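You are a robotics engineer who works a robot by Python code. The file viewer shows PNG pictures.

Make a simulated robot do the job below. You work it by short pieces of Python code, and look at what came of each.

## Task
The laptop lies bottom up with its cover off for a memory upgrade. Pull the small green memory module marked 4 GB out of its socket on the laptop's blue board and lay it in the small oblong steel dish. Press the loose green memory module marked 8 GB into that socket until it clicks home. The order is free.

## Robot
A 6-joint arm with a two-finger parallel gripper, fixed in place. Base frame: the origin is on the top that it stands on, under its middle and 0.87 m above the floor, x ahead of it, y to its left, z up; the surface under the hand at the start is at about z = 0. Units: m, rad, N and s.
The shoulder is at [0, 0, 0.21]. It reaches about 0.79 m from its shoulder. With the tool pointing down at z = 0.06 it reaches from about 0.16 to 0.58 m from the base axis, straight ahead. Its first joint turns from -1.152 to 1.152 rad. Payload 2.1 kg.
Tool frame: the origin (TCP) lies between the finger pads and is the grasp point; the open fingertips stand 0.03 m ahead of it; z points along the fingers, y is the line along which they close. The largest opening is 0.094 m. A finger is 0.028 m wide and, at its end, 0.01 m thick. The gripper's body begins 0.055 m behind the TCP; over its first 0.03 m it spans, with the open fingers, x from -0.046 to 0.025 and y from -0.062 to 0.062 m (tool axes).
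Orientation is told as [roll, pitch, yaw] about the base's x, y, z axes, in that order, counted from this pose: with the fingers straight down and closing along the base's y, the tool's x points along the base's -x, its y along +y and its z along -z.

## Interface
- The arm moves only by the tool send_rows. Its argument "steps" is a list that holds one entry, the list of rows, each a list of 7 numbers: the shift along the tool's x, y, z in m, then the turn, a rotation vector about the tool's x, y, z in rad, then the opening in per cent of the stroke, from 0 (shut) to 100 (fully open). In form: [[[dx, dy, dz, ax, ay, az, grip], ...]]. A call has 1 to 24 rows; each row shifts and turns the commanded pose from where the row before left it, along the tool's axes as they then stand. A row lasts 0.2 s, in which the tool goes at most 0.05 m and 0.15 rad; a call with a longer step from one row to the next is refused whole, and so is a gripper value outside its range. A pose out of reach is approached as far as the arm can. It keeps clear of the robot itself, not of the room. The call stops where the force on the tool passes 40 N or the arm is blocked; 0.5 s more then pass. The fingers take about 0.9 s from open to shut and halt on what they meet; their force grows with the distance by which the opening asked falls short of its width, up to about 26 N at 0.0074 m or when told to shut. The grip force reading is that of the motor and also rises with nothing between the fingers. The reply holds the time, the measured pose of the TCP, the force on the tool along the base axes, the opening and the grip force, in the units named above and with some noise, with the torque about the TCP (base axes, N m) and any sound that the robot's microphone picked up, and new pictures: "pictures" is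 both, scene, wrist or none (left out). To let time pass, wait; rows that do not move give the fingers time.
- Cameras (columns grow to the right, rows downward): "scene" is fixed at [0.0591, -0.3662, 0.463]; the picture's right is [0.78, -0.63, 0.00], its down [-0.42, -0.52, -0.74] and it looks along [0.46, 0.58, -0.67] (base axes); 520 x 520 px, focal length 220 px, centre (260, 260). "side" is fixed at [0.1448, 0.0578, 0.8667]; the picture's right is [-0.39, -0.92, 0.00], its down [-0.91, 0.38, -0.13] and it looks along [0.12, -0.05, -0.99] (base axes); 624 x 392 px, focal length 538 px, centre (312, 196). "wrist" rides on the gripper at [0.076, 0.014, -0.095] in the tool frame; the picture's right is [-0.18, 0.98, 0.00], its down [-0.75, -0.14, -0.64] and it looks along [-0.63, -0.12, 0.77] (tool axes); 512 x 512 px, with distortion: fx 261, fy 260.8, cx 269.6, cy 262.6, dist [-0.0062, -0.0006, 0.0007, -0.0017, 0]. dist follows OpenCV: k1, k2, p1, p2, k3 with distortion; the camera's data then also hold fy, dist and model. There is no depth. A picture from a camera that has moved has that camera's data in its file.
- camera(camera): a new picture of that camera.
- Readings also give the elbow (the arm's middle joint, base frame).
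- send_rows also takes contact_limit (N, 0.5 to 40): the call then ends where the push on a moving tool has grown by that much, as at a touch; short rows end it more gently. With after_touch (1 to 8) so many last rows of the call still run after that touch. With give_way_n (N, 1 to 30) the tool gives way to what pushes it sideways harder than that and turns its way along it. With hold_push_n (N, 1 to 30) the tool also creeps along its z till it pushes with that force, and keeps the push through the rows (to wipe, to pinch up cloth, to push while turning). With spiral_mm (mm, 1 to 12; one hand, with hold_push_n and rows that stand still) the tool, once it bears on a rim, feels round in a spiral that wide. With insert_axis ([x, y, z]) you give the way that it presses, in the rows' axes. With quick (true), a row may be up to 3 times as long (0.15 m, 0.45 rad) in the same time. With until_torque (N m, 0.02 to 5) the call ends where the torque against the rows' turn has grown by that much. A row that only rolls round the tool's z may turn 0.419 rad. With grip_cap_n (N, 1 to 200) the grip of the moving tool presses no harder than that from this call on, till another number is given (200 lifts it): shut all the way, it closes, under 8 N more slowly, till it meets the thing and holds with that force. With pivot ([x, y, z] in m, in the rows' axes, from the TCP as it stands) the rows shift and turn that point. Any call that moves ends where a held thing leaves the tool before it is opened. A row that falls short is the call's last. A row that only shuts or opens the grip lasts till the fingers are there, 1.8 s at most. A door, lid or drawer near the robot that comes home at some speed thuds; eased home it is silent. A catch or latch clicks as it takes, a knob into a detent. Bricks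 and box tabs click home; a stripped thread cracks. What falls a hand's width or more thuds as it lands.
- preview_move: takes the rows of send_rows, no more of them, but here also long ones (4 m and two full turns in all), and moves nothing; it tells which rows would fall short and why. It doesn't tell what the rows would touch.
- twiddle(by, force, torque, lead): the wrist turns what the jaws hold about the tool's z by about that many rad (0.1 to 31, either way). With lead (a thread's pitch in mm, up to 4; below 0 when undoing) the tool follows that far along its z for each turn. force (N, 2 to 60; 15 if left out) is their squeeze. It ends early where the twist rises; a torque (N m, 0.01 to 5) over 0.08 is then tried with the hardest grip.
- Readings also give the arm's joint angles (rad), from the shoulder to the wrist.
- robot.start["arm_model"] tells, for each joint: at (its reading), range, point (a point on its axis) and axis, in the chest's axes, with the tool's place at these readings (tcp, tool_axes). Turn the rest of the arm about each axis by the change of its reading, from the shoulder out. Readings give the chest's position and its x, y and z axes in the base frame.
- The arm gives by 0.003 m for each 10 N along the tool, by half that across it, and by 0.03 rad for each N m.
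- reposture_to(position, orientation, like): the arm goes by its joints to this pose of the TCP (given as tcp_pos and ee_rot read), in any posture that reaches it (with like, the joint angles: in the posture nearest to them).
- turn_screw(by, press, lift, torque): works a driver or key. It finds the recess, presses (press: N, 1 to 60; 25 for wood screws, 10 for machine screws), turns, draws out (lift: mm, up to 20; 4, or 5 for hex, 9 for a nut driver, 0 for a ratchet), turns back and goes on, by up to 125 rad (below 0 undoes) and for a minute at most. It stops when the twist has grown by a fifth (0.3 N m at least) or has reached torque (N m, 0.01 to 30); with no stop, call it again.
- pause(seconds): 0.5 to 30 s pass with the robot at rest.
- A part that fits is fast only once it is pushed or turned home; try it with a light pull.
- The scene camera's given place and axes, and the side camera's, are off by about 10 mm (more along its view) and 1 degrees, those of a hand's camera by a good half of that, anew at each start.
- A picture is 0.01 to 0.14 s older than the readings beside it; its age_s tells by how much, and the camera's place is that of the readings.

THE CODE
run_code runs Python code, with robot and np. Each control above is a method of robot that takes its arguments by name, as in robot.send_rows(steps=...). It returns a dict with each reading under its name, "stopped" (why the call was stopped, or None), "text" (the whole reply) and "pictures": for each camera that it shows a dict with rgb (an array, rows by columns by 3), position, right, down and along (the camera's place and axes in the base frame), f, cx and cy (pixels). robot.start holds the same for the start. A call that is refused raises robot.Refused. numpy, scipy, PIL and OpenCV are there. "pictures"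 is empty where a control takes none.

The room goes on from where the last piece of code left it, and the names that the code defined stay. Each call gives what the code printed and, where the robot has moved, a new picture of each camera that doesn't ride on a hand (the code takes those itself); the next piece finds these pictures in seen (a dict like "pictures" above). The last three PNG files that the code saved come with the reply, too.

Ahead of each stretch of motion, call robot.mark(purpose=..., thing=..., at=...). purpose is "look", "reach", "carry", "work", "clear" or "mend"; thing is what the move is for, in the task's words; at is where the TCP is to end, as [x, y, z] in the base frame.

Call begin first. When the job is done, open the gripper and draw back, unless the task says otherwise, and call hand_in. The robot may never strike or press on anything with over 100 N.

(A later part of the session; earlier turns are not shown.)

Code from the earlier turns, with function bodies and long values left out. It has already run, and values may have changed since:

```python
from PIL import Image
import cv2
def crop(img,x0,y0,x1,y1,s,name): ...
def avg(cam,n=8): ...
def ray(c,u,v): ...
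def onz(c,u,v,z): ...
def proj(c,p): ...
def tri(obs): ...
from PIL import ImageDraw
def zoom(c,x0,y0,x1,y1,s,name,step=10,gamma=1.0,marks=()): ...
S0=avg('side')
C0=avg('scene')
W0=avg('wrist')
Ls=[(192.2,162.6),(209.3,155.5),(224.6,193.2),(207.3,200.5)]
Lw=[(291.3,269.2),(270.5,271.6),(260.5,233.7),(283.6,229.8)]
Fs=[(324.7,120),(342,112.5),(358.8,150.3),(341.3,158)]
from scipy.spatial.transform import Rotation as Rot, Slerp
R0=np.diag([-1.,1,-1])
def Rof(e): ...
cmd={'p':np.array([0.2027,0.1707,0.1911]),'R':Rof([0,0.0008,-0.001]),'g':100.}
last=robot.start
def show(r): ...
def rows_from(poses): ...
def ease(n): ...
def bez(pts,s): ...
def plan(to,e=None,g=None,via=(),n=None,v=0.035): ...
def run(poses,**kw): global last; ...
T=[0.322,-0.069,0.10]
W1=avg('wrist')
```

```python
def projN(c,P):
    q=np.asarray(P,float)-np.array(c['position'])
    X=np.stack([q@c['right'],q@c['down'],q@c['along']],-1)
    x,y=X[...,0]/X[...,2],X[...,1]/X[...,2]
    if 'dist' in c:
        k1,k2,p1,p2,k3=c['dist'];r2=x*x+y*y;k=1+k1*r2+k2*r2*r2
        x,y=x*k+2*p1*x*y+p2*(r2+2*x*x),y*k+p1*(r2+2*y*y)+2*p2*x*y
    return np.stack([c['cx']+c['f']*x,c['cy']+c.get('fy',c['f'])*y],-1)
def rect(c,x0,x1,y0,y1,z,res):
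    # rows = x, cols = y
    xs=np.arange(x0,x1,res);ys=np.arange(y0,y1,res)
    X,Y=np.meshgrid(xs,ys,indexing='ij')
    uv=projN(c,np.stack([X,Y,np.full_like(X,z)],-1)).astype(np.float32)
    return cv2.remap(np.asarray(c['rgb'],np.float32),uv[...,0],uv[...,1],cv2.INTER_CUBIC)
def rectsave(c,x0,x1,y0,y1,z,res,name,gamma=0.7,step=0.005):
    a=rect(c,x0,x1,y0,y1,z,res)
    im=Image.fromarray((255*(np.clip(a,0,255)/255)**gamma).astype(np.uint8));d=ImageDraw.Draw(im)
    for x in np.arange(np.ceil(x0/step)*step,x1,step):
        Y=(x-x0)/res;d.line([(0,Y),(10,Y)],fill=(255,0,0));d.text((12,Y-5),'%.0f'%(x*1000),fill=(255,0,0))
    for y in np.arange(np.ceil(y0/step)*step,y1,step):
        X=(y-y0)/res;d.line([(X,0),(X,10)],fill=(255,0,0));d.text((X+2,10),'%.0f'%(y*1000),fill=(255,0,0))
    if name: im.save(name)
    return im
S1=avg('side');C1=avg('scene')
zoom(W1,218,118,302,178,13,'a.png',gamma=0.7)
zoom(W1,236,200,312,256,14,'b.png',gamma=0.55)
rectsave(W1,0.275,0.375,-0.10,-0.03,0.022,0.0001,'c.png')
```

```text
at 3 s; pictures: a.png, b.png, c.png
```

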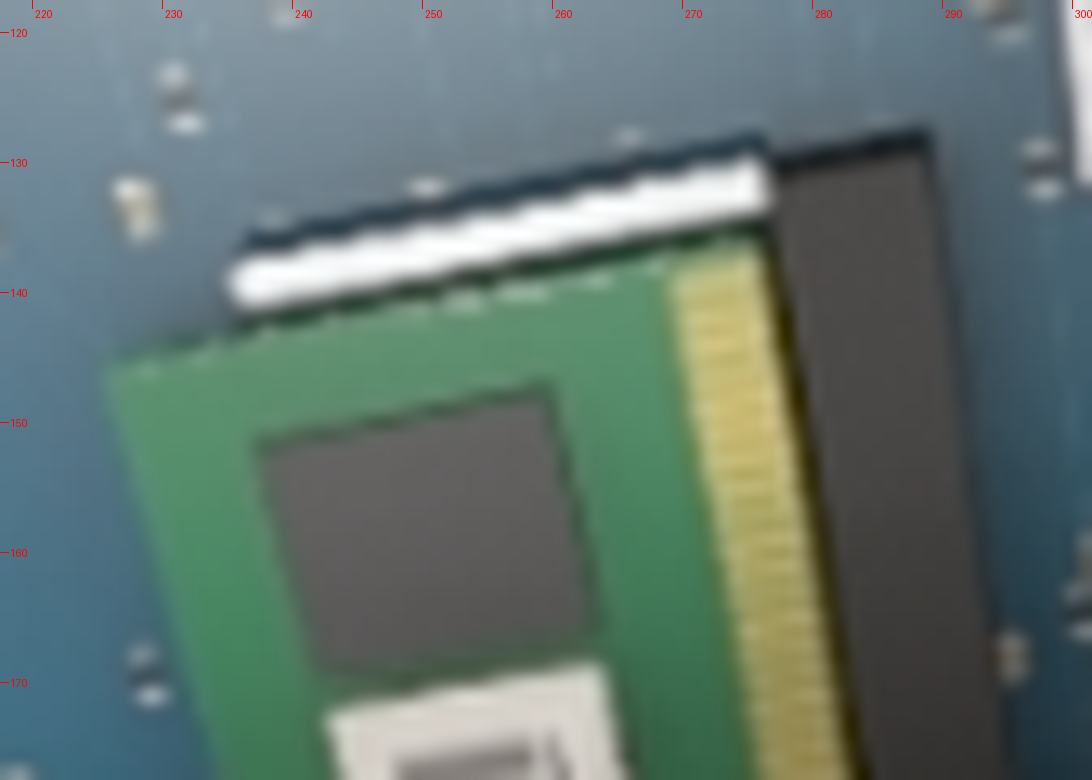

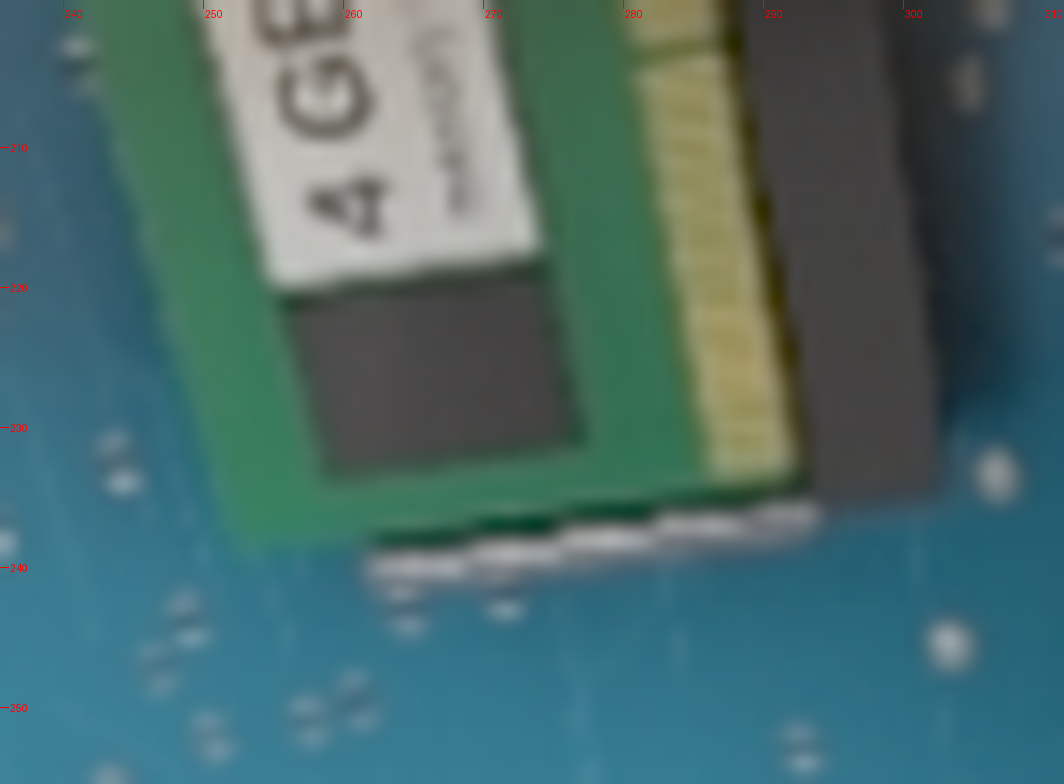

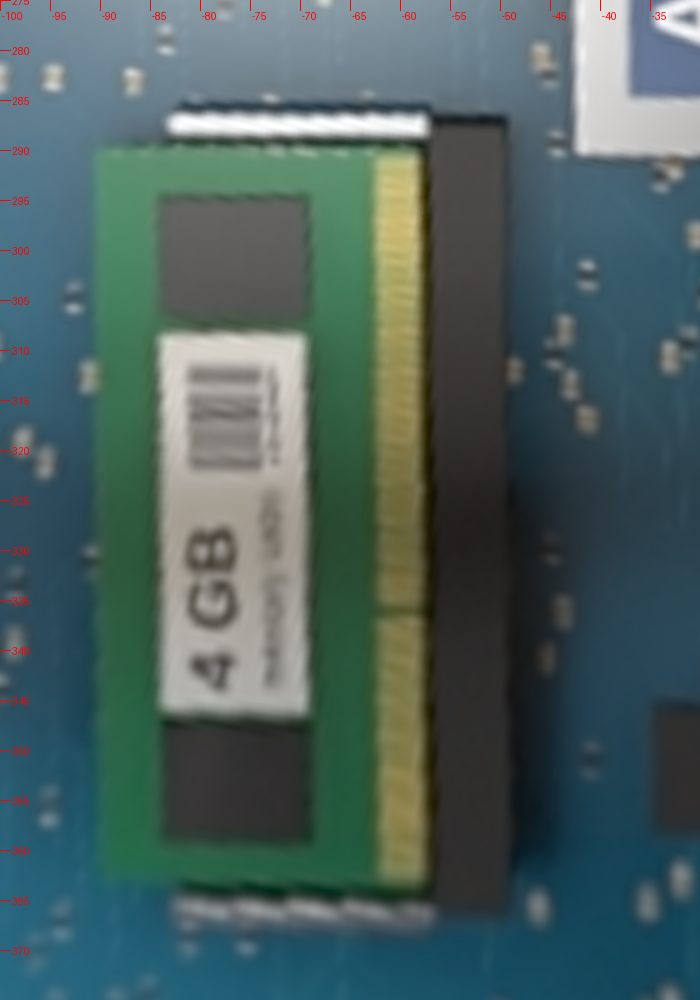

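```python
rectsave(W1,0.20,0.40,-0.16,0.0,0.032,0.0002,'a.png',step=0.01)
rectsave(W0,0.20,0.40,-0.16,0.0,0.032,0.0002,'b.png',step=0.01)
rectsave(S0,0.20,0.40,-0.16,0.0,0.032,0.0002,'c.png',step=0.01)
```

```text
at 3 s; pictures: a.png, b.png, c.png
```

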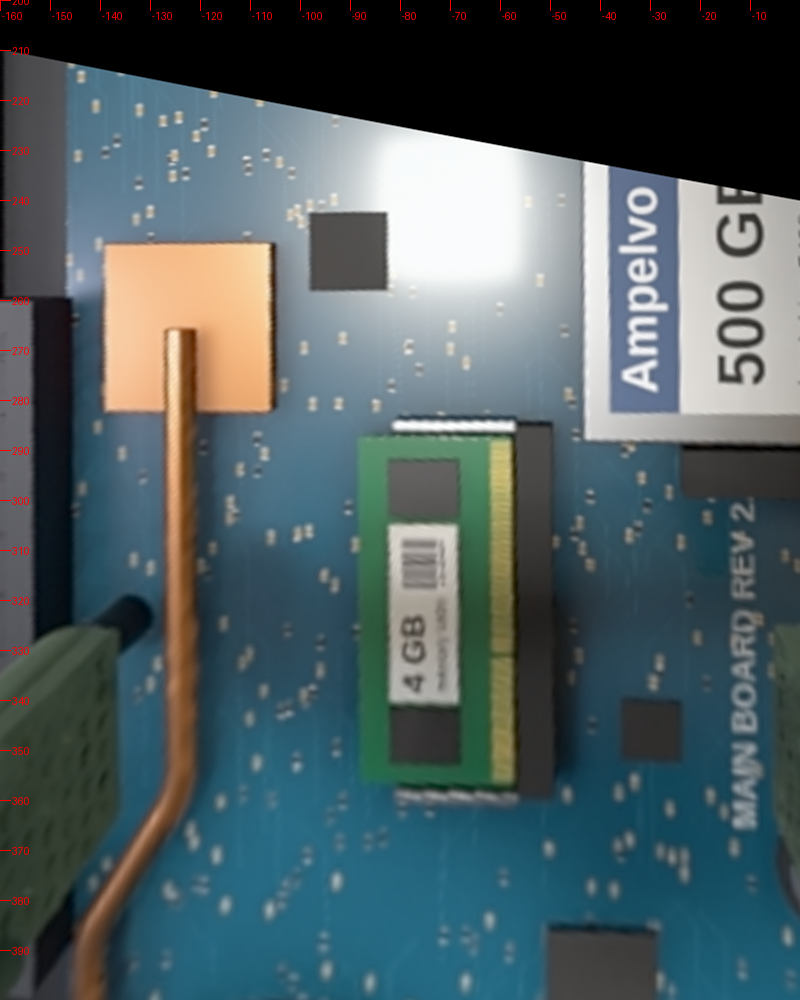

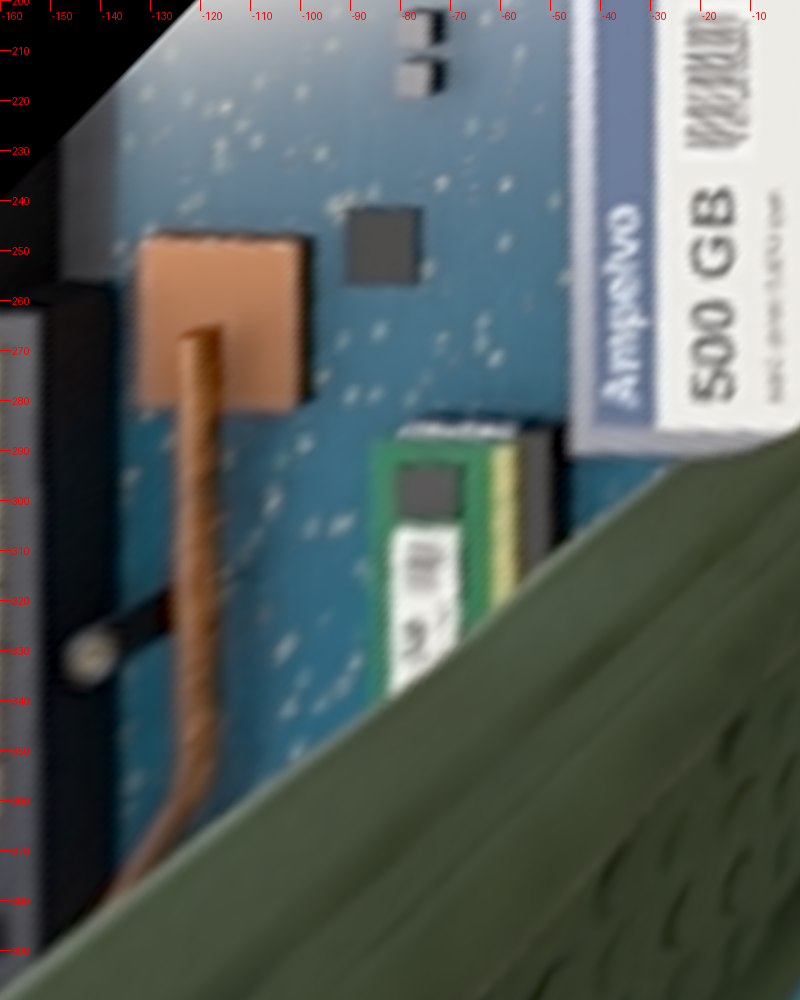

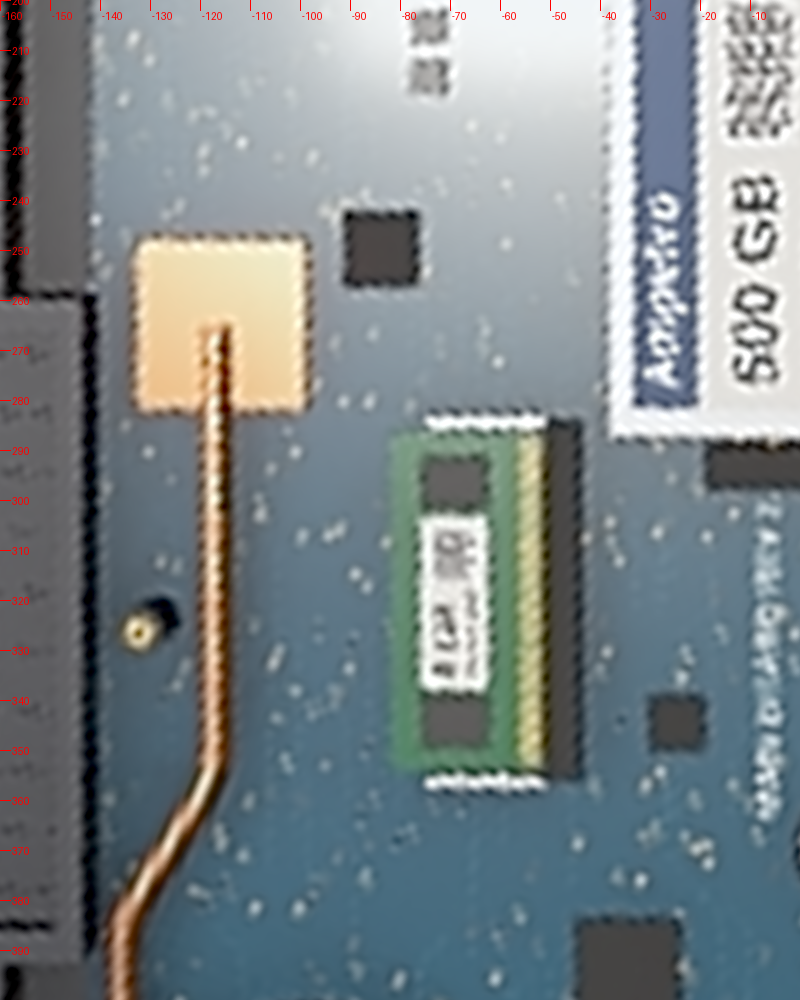

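```python
def still(n=12):
    P=[];E=[];G=[];F=[]
    for i in range(n):
        r=robot.camera(camera='wrist')
        if 'tcp_pos' not in r: print(r.keys());return r
        P.append(r['tcp_pos']);E.append(r['ee_rot']);G.append(r['grip_width']);F.append(r['force'])
    return np.array(P),np.array(E),np.array(G),np.array(F)
r=robot.camera(camera='wrist');print(r.keys(),r['text'])
for i in range(4):
    w=robot.camera(camera='wrist')['pictures']['wrist'];print(w['position'],w['along'],w['right'])
p=np.array(last['tcp_pos']);R=Rof(last['ee_rot'])
print(R.T@(W1['position']-p))
print(Rof(robot.start['ee_rot']).T@(W0['position']-robot.start['tcp_pos']))
pts=[p+R@np.array([sx*0.014,sy*0.047,0.03]) for sx in(-1,1) for sy in (-1,1)]
m=projN(W1,pts);print(m)
zoom(W0,140,195,215,290,11,'a.png',gamma=0.5,marks=m)
zoom(W0,345,165,430,275,10,'b.png',gamma=0.5,marks=m)
zoom(W1,140,195,215,290,11,'c.png',gamma=0.5,marks=m)
```

```text
dict_keys(['stopped', 'text', 'taken', 'pictures']) taken
[ 0.2465 -0.0539  0.1964] [ 0.631  -0.1188 -0.7667] [0.1853 0.9827 0.0003]
[ 0.2465 -0.0539  0.1964] [ 0.631  -0.1188 -0.7667] [0.1853 0.9827 0.0003]
[ 0.2465 -0.0539  0.1964] [ 0.631  -0.1188 -0.7667] [0.1853 0.9827 0.0003]
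[ 0.2465 -0.0539  0.1964] [ 0.631  -0.1188 -0.7667] [0.1853 0.9827 0.0003]
[ 0.0749  0.014  -0.0965]
[ 0.0751  0.0137 -0.0954]
[[198.4552 253.3534]
 [354.5726 229.2953]
 [180.1442 213.685 ]
 [355.6312 183.1834]]
at 3 s; pictures: a.png, b.png, c.png
```

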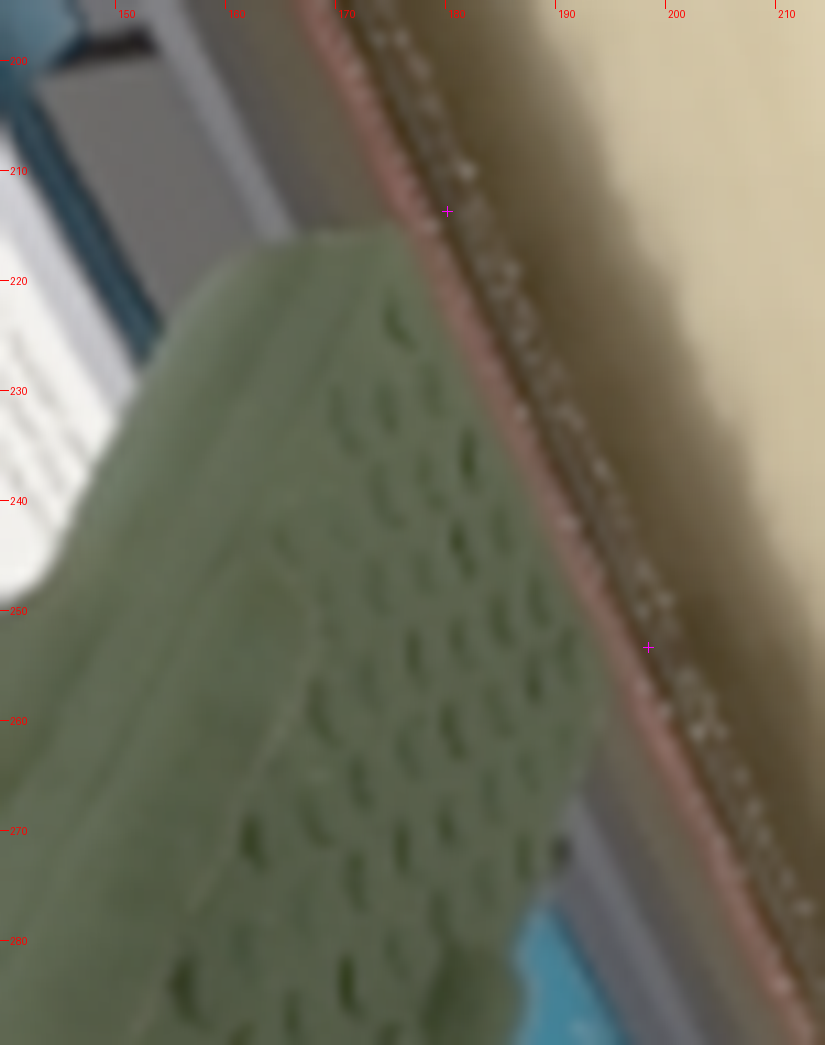

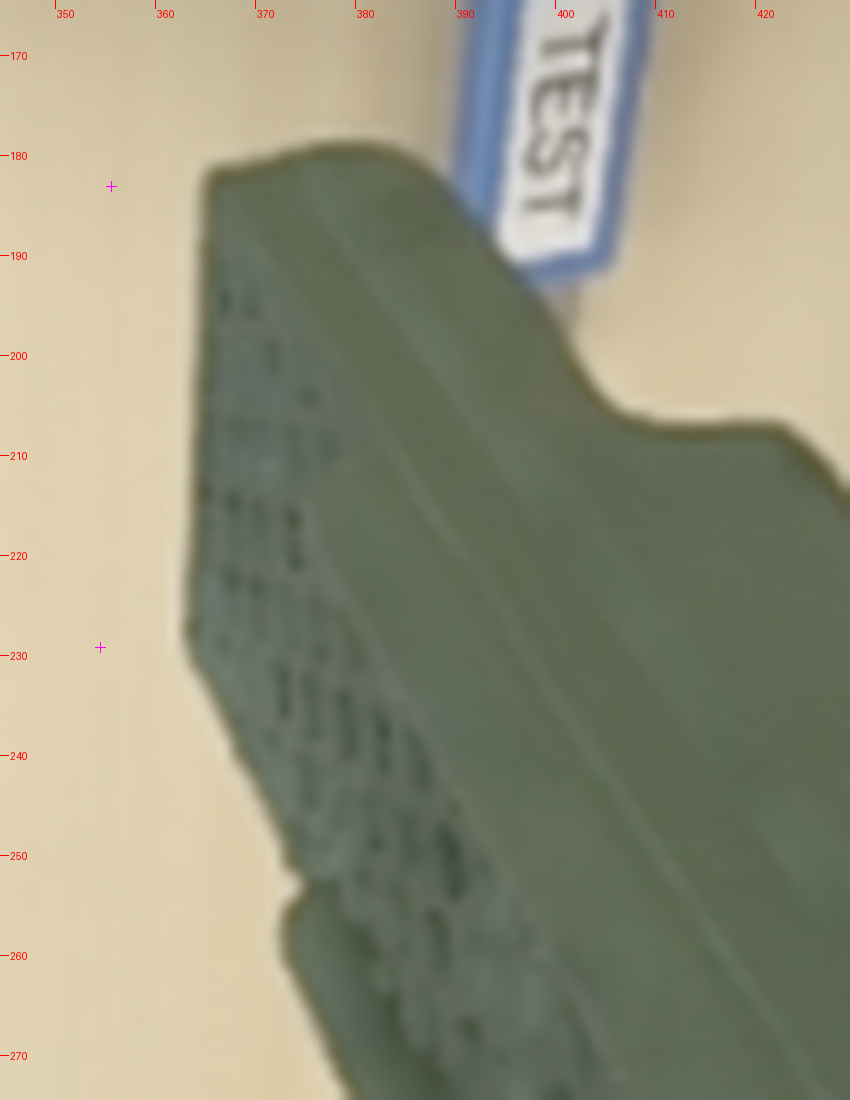

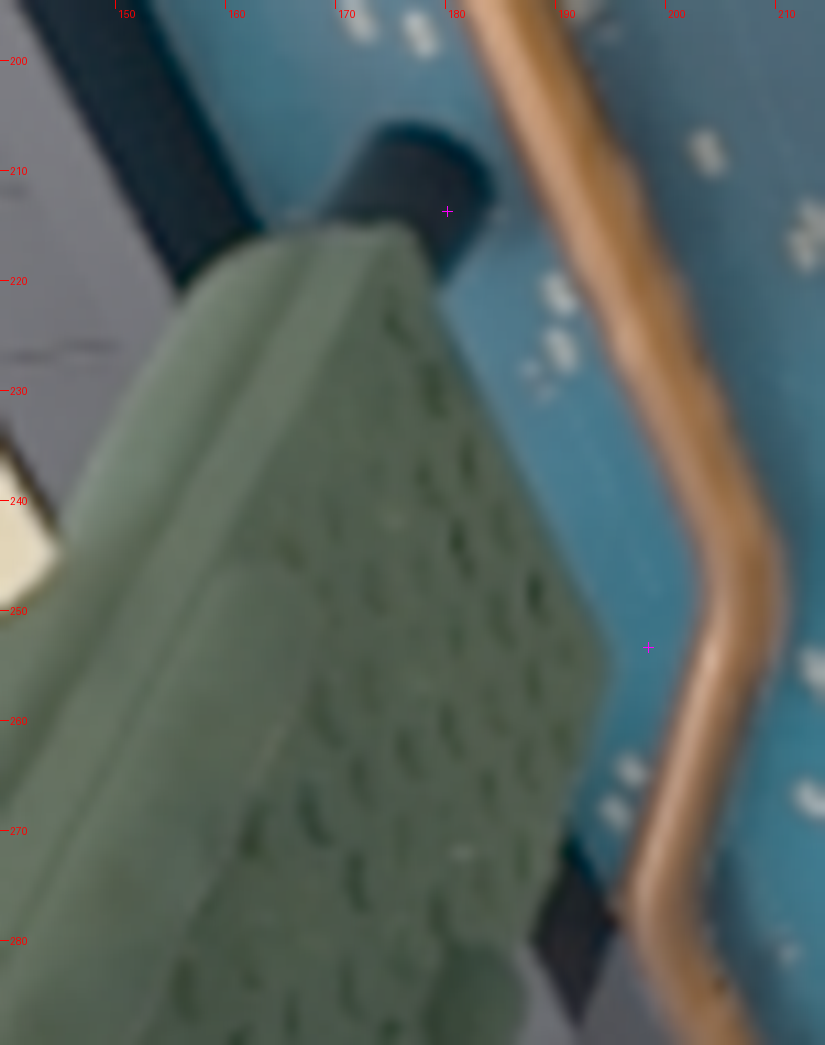

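```python
views={'W0':(W0,robot.start),'W1':(W1,last)}
T=[0.322,-0.0955,0.088]
robot.mark(purpose='reach',thing='memory module marked 4 GB',at=T)
r=run(plan(T,e=[0,0,-np.pi/2],g=82))
W2=avg('wrist');views['W2']=(W2,r);print({a:b for a,b in W2.items() if a!='rgb'})
zoom(W2,0,0,512,512,2,'a.png',step=50)
zoom(W2,170,110,370,270,6,'b.png',gamma=0.7)
rectsave(W2,0.20,0.40,-0.16,0.0,0.032,0.0002,'c.png',step=0.01)
```

```text
t: 7.1
tcp_pos: [0.3227, -0.095, 0.0894]
ee_rot: [-0.001, 0.001, -1.569]
force: [-0.5, 0.7, -0.4]
wrist_torque: [0.04, -0.02, 0.05]
grip_width: 0.0771
grasp_force: 0.1
joint angles: [0.29, 0.215, 0.0, 2.316, 0.002, 1.573, 1.279]
elbow: [0.0505, -0.0152, 0.4536]
joints allow a turn about the tool's z of: [1.571, -4.189]
chest position: [-0.0002, -0.0003, 0.21]
chest axes: [[1.0, 0.0, 0.0], [0.0, 1.0, 0.0], [0.0, 0.0, 1.0]]
{'position': array([ 0.3377, -0.019 ,  0.1839]), 'right': array([ 0.9835, -0.1811, -0.0008]), 'down': array([-0.1383, -0.7541,  0.642 ]), 'along': array([-0.1169, -0.6313, -0.7667]), 'f': 261.0, 'cx': 269.6, 'cy': 262.6, 'fy': 260.8, 'dist': array([-0.0062, -0.0006,  0.0007, -0.0017,  0.    ]), 'model': 'radial', 'age_s': 0.051}
at 7 s; pictures: scene, side, a.png, b.png, c.png
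```

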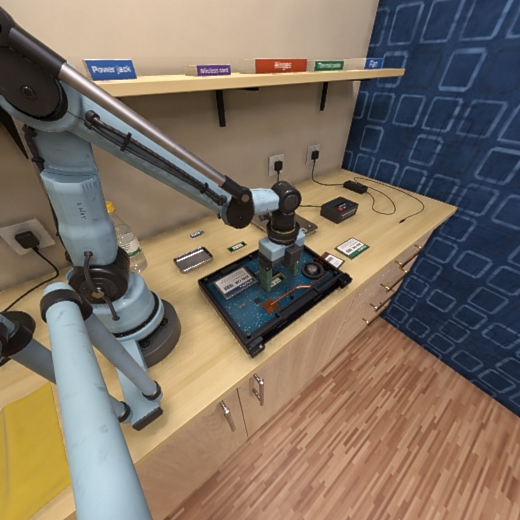

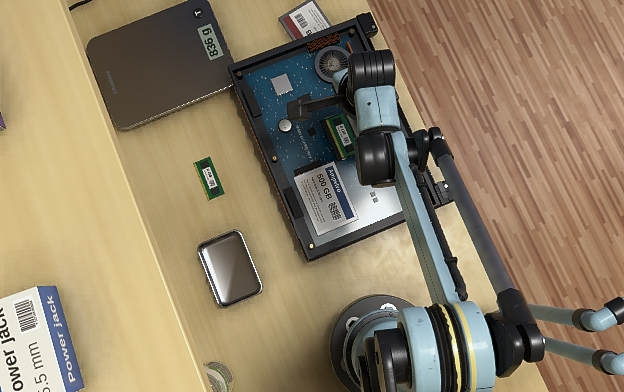

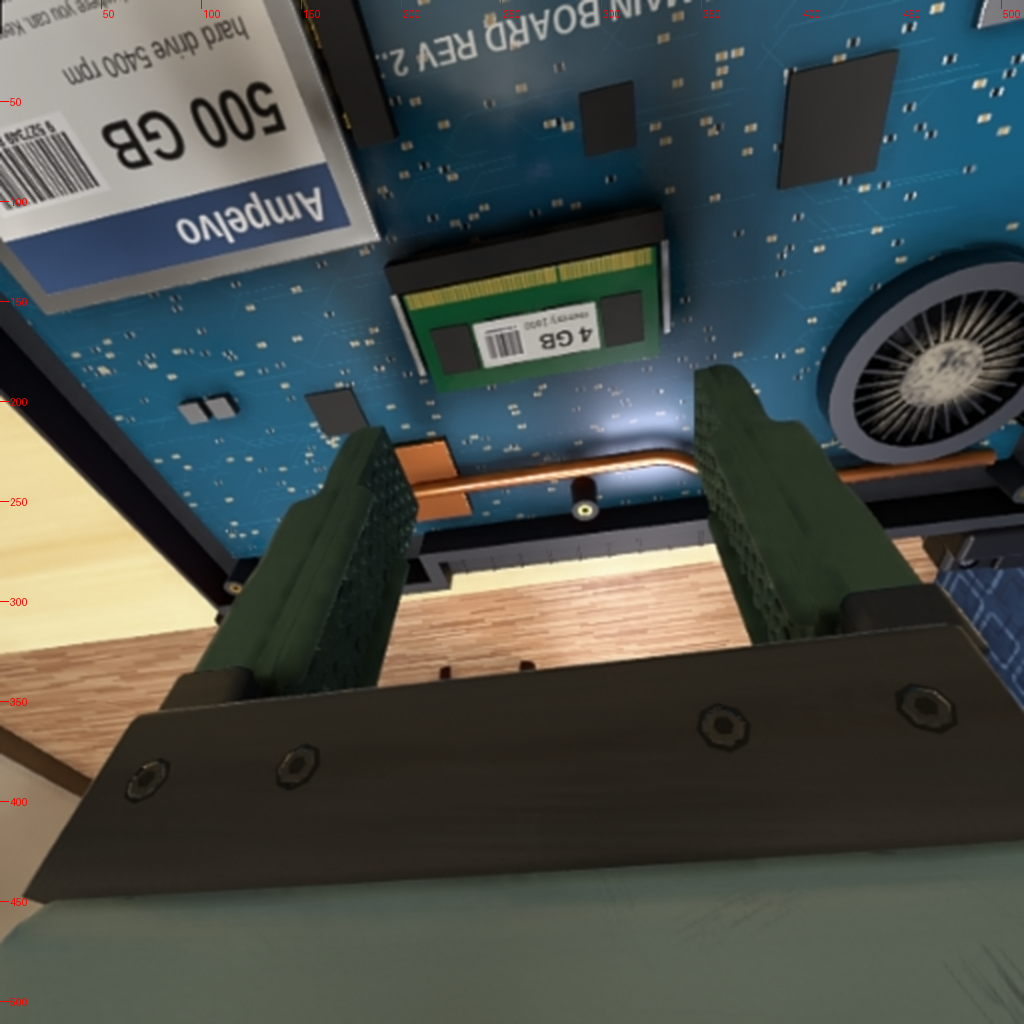

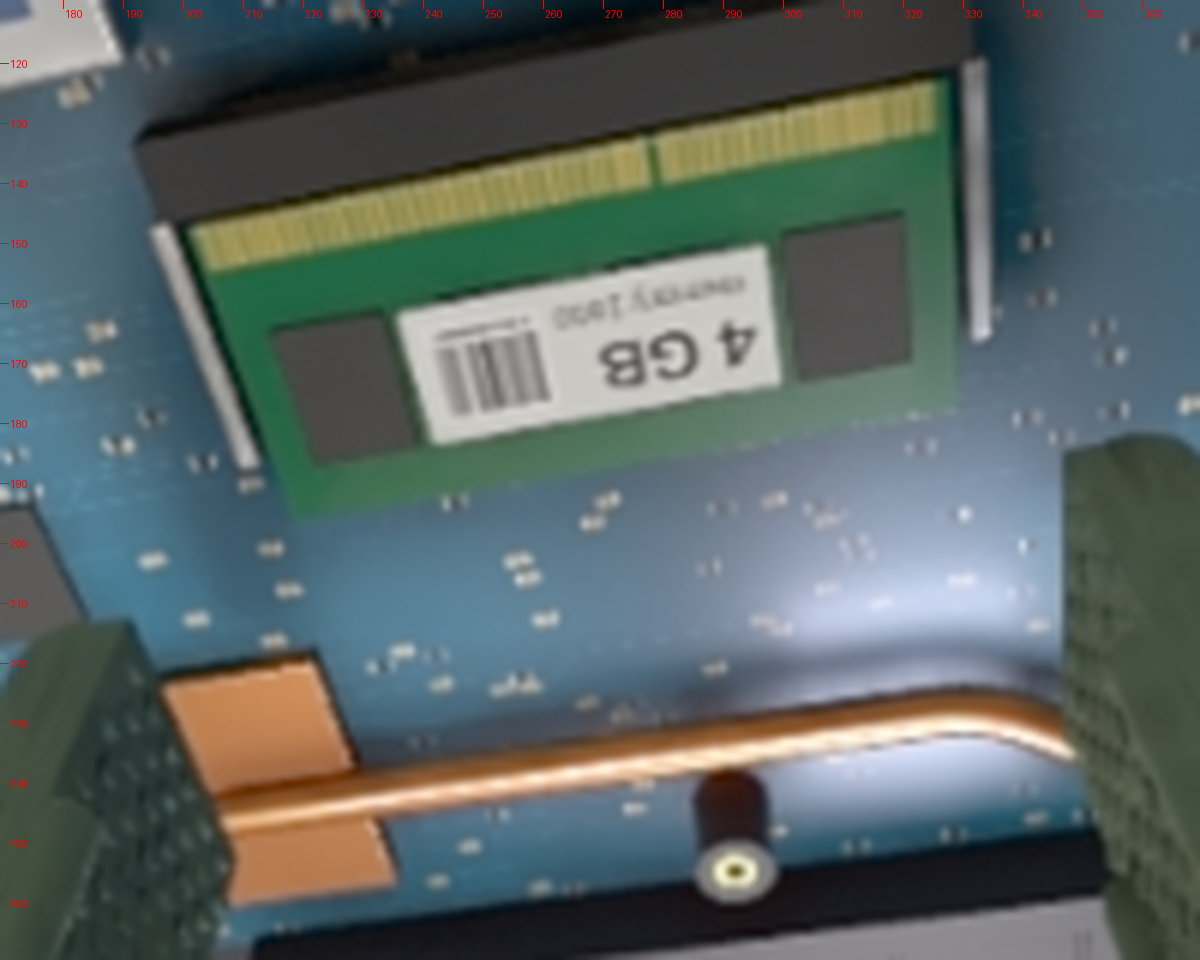

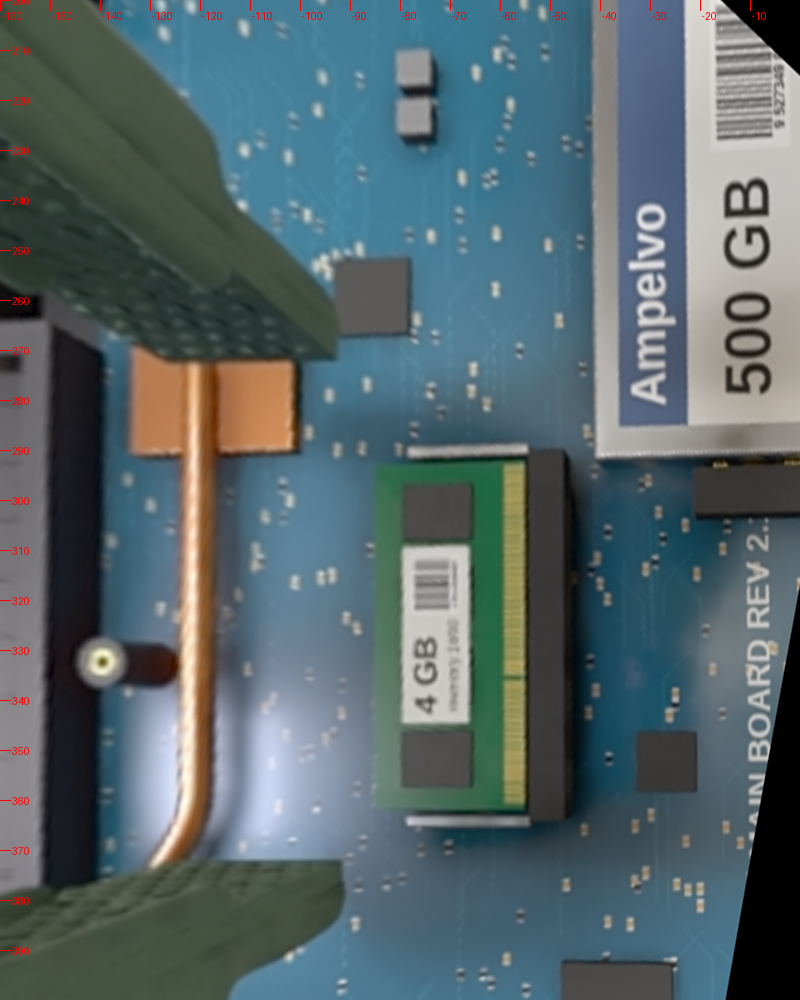

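```python
from scipy.optimize import least_squares
az=np.arctan2(0.1839,0.9829);ti=np.radians(40)
mr=np.array([-np.sin(az),np.cos(az),0]);ma=np.array([-np.cos(az)*np.sin(ti),-np.sin(az)*np.sin(ti),np.cos(ti)]);md=np.cross(ma,mr)
RM=np.stack([mr,md,ma],1);TM=np.array([0.0756,0.0141,-0.0953])
def toolpose(c):
    Rc=np.stack([c['right'],c['down'],c['along']],1);U,_,Vt=np.linalg.svd(Rc);Rc=U@Vt
    R=Rc@RM.T;return np.array(c['position'])-R@TM,R
def eul(R): return Rot.from_matrix(R@R0.T).as_euler('xyz')
def fix(c,d):
    p,R=toolpose(c);Rc=R@RM@Rot.from_rotvec(d[3:6]).as_matrix()
    o=dict(c);o['position']=p+R@(TM+d[:3]);o['right'],o['down'],o['along']=Rc.T;return o
for k,(c,r) in views.items():
    p,R=toolpose(c);print(k,p,eul(R),r['tcp_pos'],r['ee_rot'])
def gray(a): return (np.asarray(a,np.float32)@np.array([0.3,0.59,0.11],np.float32))
def hp(a,s): return a-cv2.GaussianBlur(a,(0,0),s)
def match(ca,cb,box,z,res=0.0002,half=25,search=50,thr=0.8,blur=0,maxn=300):
    A=rect(ca,*box,z,res);B=rect(cb,*box,z,res)
    blue=((A[...,2]>A[...,0]*1.15)&(A[...,2]>A[...,1]*1.0)).astype(np.float32)
    a=gray(A);b=gray(B)
    if blur: a=cv2.GaussianBlur(a,(0,0),blur)
    a=hp(a,10);b=hp(b,10)
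    ok=(cv2.blur(blue,(2*half+9,2*half+9))>0.88).astype(np.uint8)
    cs=cv2.goodFeaturesToTrack(a,maxn,0.02,18,mask=ok,blockSize=9)
    out=[]
    for (cx,cy) in cs[:,0].astype(int):
        if min(cx,cy)<half+search or cy+half+search>=a.shape[0] or cx+half+search>=a.shape[1]: continue
        t=a[cy-half:cy+half+1,cx-half:cx+half+1];s=b[cy-half-search:cy+half+search+1,cx-half-search:cx+half+search+1]
        m=cv2.matchTemplate(s,t,cv2.TM_CCOEFF_NORMED);_,mv,_,(j,i)=cv2.minMaxLoc(m)
        if mv<thr or i in(0,2*search) or j in (0,2*search): continue
        di=0.5*(m[i-1,j]-m[i+1,j])/(m[i-1,j]-2*m[i,j]+m[i+1,j]);dj=0.5*(m[i,j-1]-m[i,j+1])/(m[i,j-1]-2*m[i,j]+m[i,j+1])
        pa=np.array([box[0]+cy*res,box[2]+cx*res,z]);pb=pa+np.array([(i+di-search)*res,(j+dj-search)*res,0])
        out.append((projN(ca,pa),projN(cb,pb),pa,pb,mv))
    if len(out)>8:
        H,inl=cv2.findHomography(np.array([o[2][:2] for o in out])*1000,np.array([o[3][:2] for o in out])*1000,cv2.RANSAC,0.4)
        out=[o for o,k in zip(out,inl[:,0]) if k]
    return out
m12=match(W1,W2,(0.2,0.46,-0.17,0.04),0.028,search=60)
m20=match(W2,W0,(0.15,0.40,-0.17,0.04),0.028,search=70,blur=3,thr=0.7)
m10=match(W1,W0,(0.15,0.40,-0.17,0.06),0.028,search=40,blur=3,thr=0.7)
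print(len(m12),len(m20),len(m10))
for m in (m12,m20,m10): print(np.mean([o[3]-o[2] for o in m],0),np.std([o[3]-o[2] for o in m],0))
zoom(W2,160,195,235,290,11,'a.png',gamma=0.5)
zoom(W2,325,165,410,275,10,'b.png',gamma=0.5)
```

```text
W0 [0.2036 0.1709 0.1914] [ 0.0002  0.0001 -0.0006] [0.203, 0.1711, 0.1912] [-0.001, 0.001, -0.002]
W1 [ 0.322  -0.0681  0.101 ] [ 0.0004  0.0009 -0.0014] [0.3213, -0.068, 0.0998] [-0.001, 0.001, 0.0]
W2 [ 0.3238 -0.0945  0.0885] [-0.0006  0.0011 -1.5679] [0.3227, -0.095, 0.0894] [-0.001, 0.001, -1.569]
59 42 30
[0.0059 0.003  0.    ] [0.0012 0.0008 0.    ]
[-0.007  -0.0001  0.    ] [0.0013 0.001  0.    ]
[-0.0005  0.0054  0.    ] [0.0004 0.0009 0.    ]
at 7 s; pictures: a.png, b.png
```

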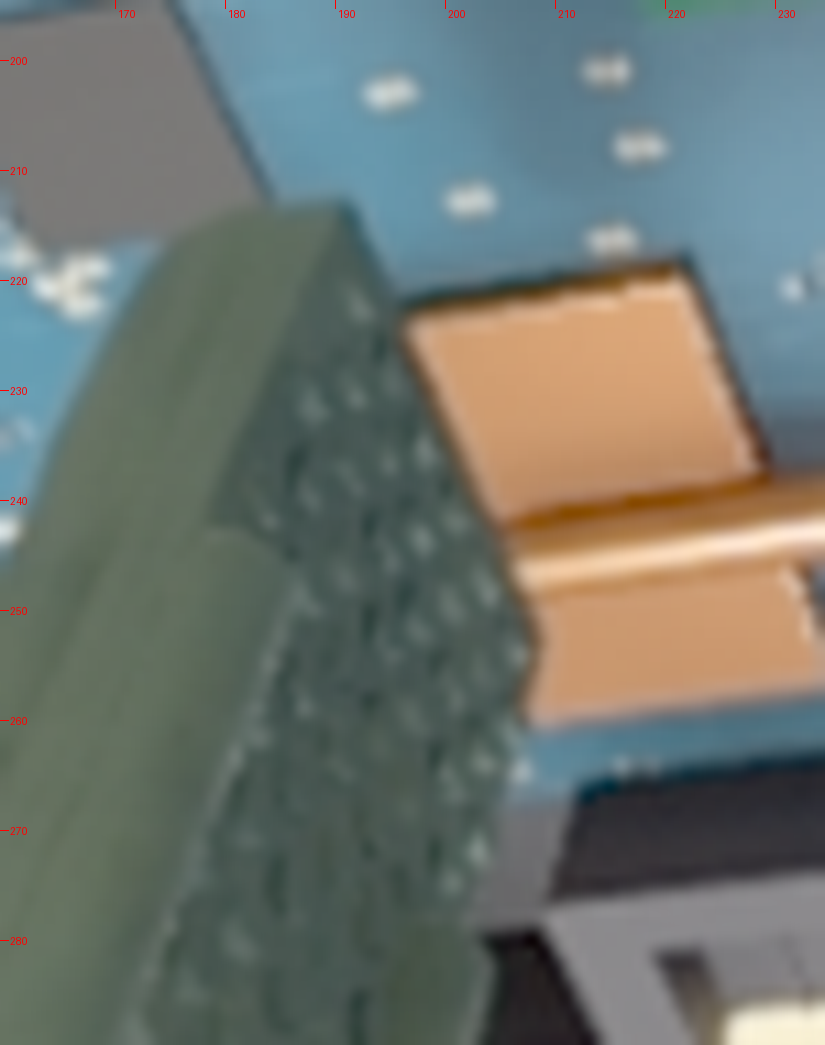

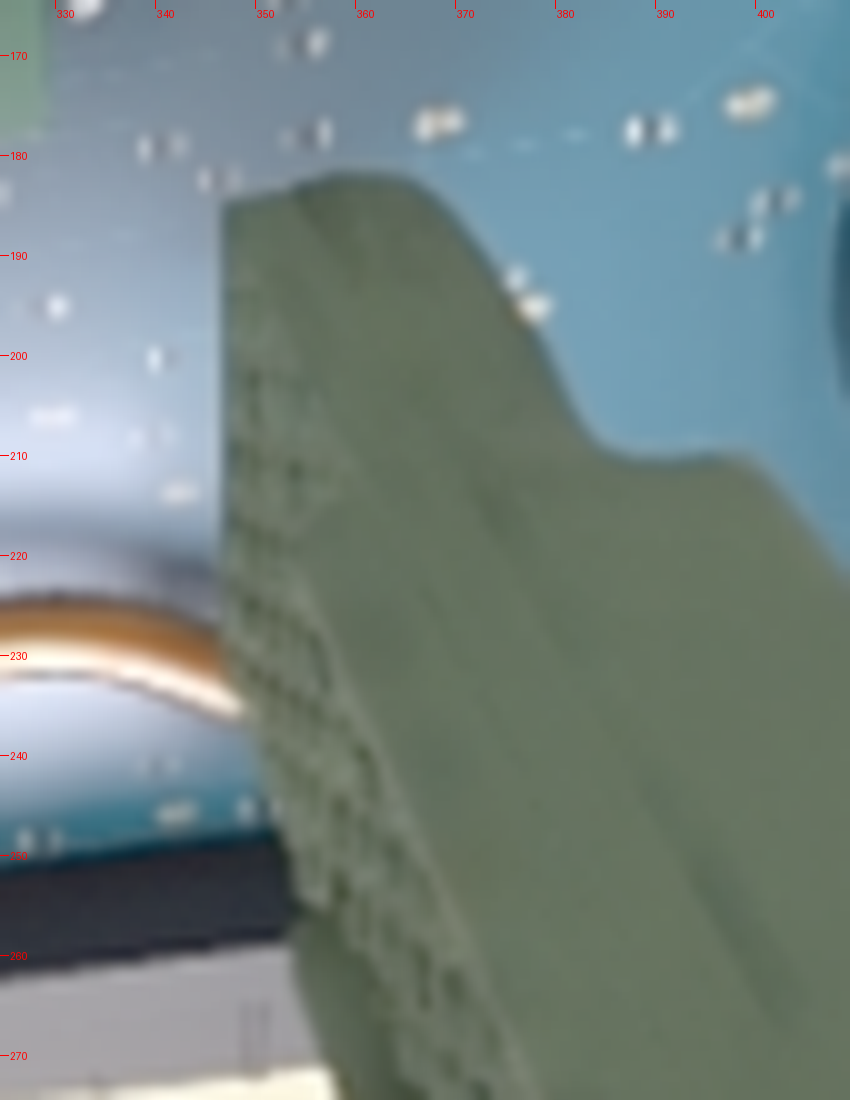

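```python
def camfrom(c,p,R,d):
    Rc=R@RM@Rot.from_rotvec(d[3:6]).as_matrix()
    o=dict(c);o['position']=p+R@(TM+d[:3]);o['right'],o['down'],o['along']=Rc.T
    if len(d)>6: o['f']=c['f']*(1+d[6]);o['fy']=c['fy']*(1+d[6])
    return o
def meanpose(c,r):
    p,R=toolpose(c);p2,R2=np.array(r['tcp_pos']),Rof(r['ee_rot'])
    return (p+p2)/2,Rot.from_matrix([R,R2]).mean().as_matrix()
def onzN(c,uv,z):
    uv=np.asarray(uv,float).reshape(-1,2)
    if 'dist' in c:
        K=np.array([[c['f'],0,c['cx']],[0,c['fy'],c['cy']],[0,0,1]])
        xy=cv2.undistortPoints(uv[:,None],K,np.array(c['dist']))[:,0]
    else: xy=(uv-[c['cx'],c['cy']])/c['f']
    D=c['along']+xy[:,:1]*c['right']+xy[:,1:]*c['down']
    return c['position']+D*((z-c['position'][2])/D[:,2:])
fing=[(0.0939,1,-1,176,214.5),(0.0939,-1,-1,195.3,254.5),(0.0939,1,1,365,181.2),(0.0939,-1,1,363,229),
      (0.0771,1,-1,191.3,212.2),(0.0771,-1,-1,208.7,252.8),(0.0771,1,1,346.6,184.3),(0.0771,-1,1,346.6,231)]
pairs=[('W1','W2',m12),('W2','W0',m20),('W1','W0',m10)]
def BA(useF=True,fs=0.005):
    names=list(views);base={k:meanpose(*views[k]) for k in names}
    def cams(x):
        d=x[:7];out={}
        for i,k in enumerate(names):
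            e=x[11+6*i:17+6*i];p,R=base[k]
            out[k]=camfrom(views[k][0],p+e[:3],Rot.from_rotvec(e[3:]).as_matrix()@R,d)
        return out
    def res(x):
        C=cams(x);r=[x[:3]/0.005,x[3:6]/0.01,[x[6]/fs,(x[8]-0.03)/0.004,(x[9]-0.014)/0.001,x[10]/0.0005]]
        for i in range(len(names)): r+= [x[11+6*i:14+6*i]/0.0004,x[14+6*i:17+6*i]/0.001]
        for a,b,m in pairs:
            A=onzN(C[a],[o[0] for o in m],x[7]);B=onzN(C[b],[o[1] for o in m],x[7])
            r.append(((A-B)[:,:2]/(0.0004 if 'W0' in(a,b) else 0.0002)).ravel())
        if useF:
            ct=camfrom(W0,np.zeros(3),np.eye(3),x[:7])
            for g,sx,sy,u,v in fing: r.append((projN(ct,[sx*x[9],sy*(g+x[10])/2,x[8]])-[u,v])/0.5)
        return np.concatenate(r)
    x0=np.zeros(11+6*len(names));x0[7]=0.028;x0[8]=0.03;x0[9]=0.014
    s=least_squares(res,x0,x_scale=0.001,loss='soft_l1',f_scale=2)
    sd=np.sqrt(np.diag(np.linalg.inv(s.jac.T@s.jac)))
    print('d',s.x[:7],'zb',s.x[7],'tip',s.x[8:11],'rms',np.sqrt(np.mean(s.fun**2)));print('sd',sd[:11]);print(s.x[11:].reshape(-1,6))
    if useF: print(s.fun[-2*len(fing):]*0.5)
    return s.x,cams(s.x)
x,C=BA(False);x,C=BA(True)
```

```text
d [-0.0042  0.0035  0.0001 -0.005  -0.0344 -0.0186  0.0208] zb 0.03185724215381063 tip [ 0.03   0.014 -0.   ] rms 2.7581114279587196
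sd [0.0005 0.0005 0.005  0.0016 0.0019 0.0022 0.0022 0.005  0.004  0.001
 0.0005]
[[-0.0001  0.0002 -0.0027 -0.0004  0.0006  0.0001]
 [ 0.0001 -0.0002  0.0002 -0.0008  0.0021  0.002 ]
 [ 0.     -0.      0.0008 -0.0443 -0.001  -0.0024]]
d [-0.0045  0.0044  0.0037 -0.0069 -0.0387 -0.0107  0.0218] zb 0.027706290616252127 tip [0.0272 0.0133 0.0001] rms 2.4501720690187048
sd [0.0005 0.0003 0.0034 0.0016 0.0018 0.0018 0.0022 0.0035 0.0034 0.0001
 0.0004]
[[ 0.0006  0.0006 -0.0025 -0.0004  0.0004  0.0016]
 [-0.0004 -0.001   0.0002 -0.0012  0.0027  0.0019]
 [-0.0001  0.0002  0.0008 -0.0392 -0.0004 -0.0025]]
[-0.1718 -0.5558 -0.0781 -0.7767 -0.1689  0.6165  0.6502  0.5495 -0.2105
 -0.8701  0.2853 -1.0596 -0.4074  0.6604  0.6252  0.898 ]
at 7 s; pictures: none, as the robot has not moved
```

```python
def camfrom(c,p,R,d):
    Rc=R@RM@Rot.from_rotvec(d[3:6]).as_matrix()
    o=dict(c);o['position']=p+R@(TM+d[:3]);o['right'],o['down'],o['along']=Rc.T
    o['f']=261.0*(1+d[6]);o['fy']=260.8*(1+d[6]+d[7]);o['cx']=269.6+d[8]*261;o['cy']=262.6+d[9]*261
    o['dist']=np.array([-0.0062+d[10],-0.0006,0.0007,-0.0017,0])
    return o
def onpl(c,uv,pl):
    P=onzN(c,uv,0.0);D=P-c['position'];o=c['position']
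    n=np.array([-pl[1],-pl[2],1.]);p0=np.array([0.322,-0.07,pl[0]])
    return o+D*(((p0-o)@n)/(D@n))[:,None]
def BA(useF=True,sig=(1e-5,)*5,tilt=1e-5,verbose=True,extra=None):
    names=list(views);base={k:meanpose(*views[k]) for k in names};N=17
    def cams(x):
        d=x[:11];out={}
        for i,k in enumerate(names):
            e=x[N+6*i:N+6+6*i];p,R=base[k]
            out[k]=camfrom(views[k][0],p+e[:3],Rot.from_rotvec(e[3:]).as_matrix()@R,d)
            out[k]['tp']=p+e[:3];out[k]['tR']=Rot.from_rotvec(e[3:]).as_matrix()@R
        return out
    def res(x):
        C=cams(x);r=[x[:3]/0.005,x[3:6]/0.01,x[6:11]/np.array(sig),x[12:14]/tilt,[(x[14]-0.03)/0.003,(x[15]-0.014)/0.001,x[16]/0.0005]]
        for i in range(len(names)): r+= [x[N+6*i:N+3+6*i]/0.0004,x[N+3+6*i:N+6+6*i]/0.001]
        for a,b,m in pairs:
            A=onpl(C[a],[o[0] for o in m],x[11:14]);B=onpl(C[b],[o[1] for o in m],x[11:14])
            r.append(((A-B)[:,:2]/(0.0003 if 'W0' in(a,b) else 0.00015)).ravel())
        if extra: r.append(extra(x,C))
        if useF:
            ct=camfrom(W0,np.zeros(3),np.eye(3),x[:11])
            for g,sx,sy,u,v in fing: r.append((projN(ct,[sx*x[15],sy*(g+x[16])/2,x[14]])-[u,v])/0.5)
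        return np.concatenate(r)
    x0=np.zeros(N+6*len(names));x0[11]=0.028;x0[14]=0.03;x0[15]=0.014
    s=least_squares(res,x0,x_scale=0.001,diff_step=None)
    sd=np.sqrt(np.diag(np.linalg.inv(s.jac.T@s.jac)))
    print('d',s.x[:11],'\n plane',s.x[11:14],'tip',s.x[14:17],'rms',np.sqrt(np.mean(s.fun**2)))
    if verbose:
        print('sd',sd[:N]);print(s.x[N:].reshape(-1,6))
        if useF: print(s.fun[-2*len(fing):]*0.5)
    return s.x,cams(s.x)
x,C=BA(True,tilt=0.05)
x,C=BA(True,sig=(0.05,0.01,0.03,0.03,0.05))
x,C=BA(True,sig=(0.05,0.01,0.03,0.03,0.05),tilt=0.05)
```

```text
d [-0.0037 -0.0003  0.0058 -0.0143 -0.0093  0.0048  0.     -0.     -0.
 -0.     -0.    ] 
 plane [0.026  0.0176 0.0488] tip [0.0279 0.0135 0.0007] rms 0.5268320412495028
sd [0.0003 0.0002 0.0026 0.0011 0.0015 0.0014 0.     0.     0.     0.
 0.     0.0026 0.0018 0.0015 0.0026 0.0001 0.0004]
[[-0.0001 -0.0002  0.      0.0006  0.0013  0.0005]
 [-0.0002  0.      0.     -0.0006 -0.0011 -0.0005]
 [ 0.0003  0.0002 -0.0001 -0.0002 -0.     -0.0004]]
[-0.1957  0.3214  0.1939  0.2782 -0.2736 -0.0024 -0.2315 -0.2972 -0.0891
 -0.1416  0.578  -0.178  -0.068   0.111   0.2135  0.1812]
d [-0.0024  0.0042  0.0024 -0.0336 -0.0209 -0.0021  0.0404 -0.0114  0.0167
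  0.0293  0.0007] 
 plane [0.0245 0.     0.    ] tip [0.0291 0.0134 0.0004] rms 1.302355170970252
sd [0.0011 0.0004 0.0027 0.0055 0.0021 0.0016 0.0061 0.0044 0.001  0.0066
 0.0016 0.0027 0.     0.     0.0026 0.0001 0.0004]
[[ 0.0002  0.     -0.0006 -0.005   0.0051  0.0047]
 [-0.0004  0.     -0.0001  0.0026 -0.0006  0.002 ]
 [ 0.0002 -0.0001  0.0007 -0.0047 -0.0018 -0.0065]]
[-0.5179 -0.0721  0.2684 -0.2642 -0.5278  0.4025  0.432   0.0574 -0.4477
 -0.4613  0.6703 -0.6425 -0.5101  0.4719  0.671   0.4719]
d [-0.0051 -0.0005  0.0065 -0.0034 -0.01    0.0036 -0.0052 -0.0041 -0.0006
 -0.0077  0.0027] 
 plane [0.0262 0.0214 0.0473] tip [0.0277 0.0134 0.0003] rms 0.48450048390544914
sd [0.0011 0.0004 0.0027 0.0055 0.002  0.0016 0.0061 0.0043 0.0013 0.0067
 0.0016 0.0027 0.0023 0.0022 0.0026 0.0001 0.0004]
[[-0.     -0.0001 -0.      0.0001  0.0001 -0.0004]
 [-0.      0.      0.0001 -0.0001 -0.0001  0.0004]
 [ 0.0001  0.     -0.0001 -0.      0.     -0.0001]]
[-0.29    0.1722  0.0467  0.1569 -0.1622  0.0725 -0.1056 -0.2311 -0.0931
 -0.2782  0.5157 -0.2917 -0.0648  0.1885  0.2361  0.2435]
at 7 s; pictures: none, as the robot has not moved
```

```python
SIG=(0.004,0.001,0.004,0.004,0.003)
x,C=BA(True,sig=SIG,tilt=0.05)
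def boardframe(pl,yaw=0):
    n=np.array([-pl[1],-pl[2],1.]);n/=np.linalg.norm(n)
    ex=np.array([np.cos(yaw),np.sin(yaw),0]);ex[2]=-(ex[:2]@n[:2])/n[2];ex/=np.linalg.norm(ex)
    return np.array([0.322,-0.07,pl[0]]),np.stack([ex,np.cross(n,ex),n],1)
def inframe(c,F):
    o=dict(c);p,R=F
    o['position']=R.T@(c['position']-p)
    for k in('right','down','along'):o[k]=R.T@c[k]
    return o
FB=boardframe(x[11:14])
CB={k:inframe(c,FB) for k,c in C.items()}
for k,n in (('W0','a'),('W1','b'),('W2','c')):
    rectsave(CB[k],-0.05,0.05,-0.04,0.03,0.004,0.0001,n+'.png')
print({k:c['position'] for k,c in CB.items()})
```

```text
d [-0.0038 -0.0002  0.0059 -0.0105 -0.0107  0.0046  0.0012 -0.0005 -0.0007
 -0.0044  0.0016] 
 plane [0.0264 0.0205 0.047 ] tip [0.0279 0.0135 0.0006] rms 0.4979852920069153
sd [0.0005 0.0003 0.0026 0.0029 0.0017 0.0014 0.0029 0.001  0.0012 0.0028
 0.0013 0.0026 0.0022 0.0021 0.0026 0.0001 0.0004]
[[-0.0001 -0.0002  0.      0.0001  0.0005 -0.0004]
 [-0.0001  0.0001  0.0001 -0.0001 -0.0003  0.0002]
 [ 0.0002  0.0001 -0.0001 -0.0002 -0.     -0.0002]]
[-0.2314  0.3052  0.1519  0.2555 -0.2592 -0.0132 -0.1431 -0.302  -0.0979
 -0.157   0.5659 -0.2011 -0.1068  0.1135  0.248   0.1825]
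{'W0': array([-0.1853,  0.2667,  0.2459]), 'W1': array([-0.0688,  0.0238,  0.164 ]), 'W2': array([0.0183, 0.0542, 0.1491])}
at 7 s; pictures: a.png, b.png, c.png
```

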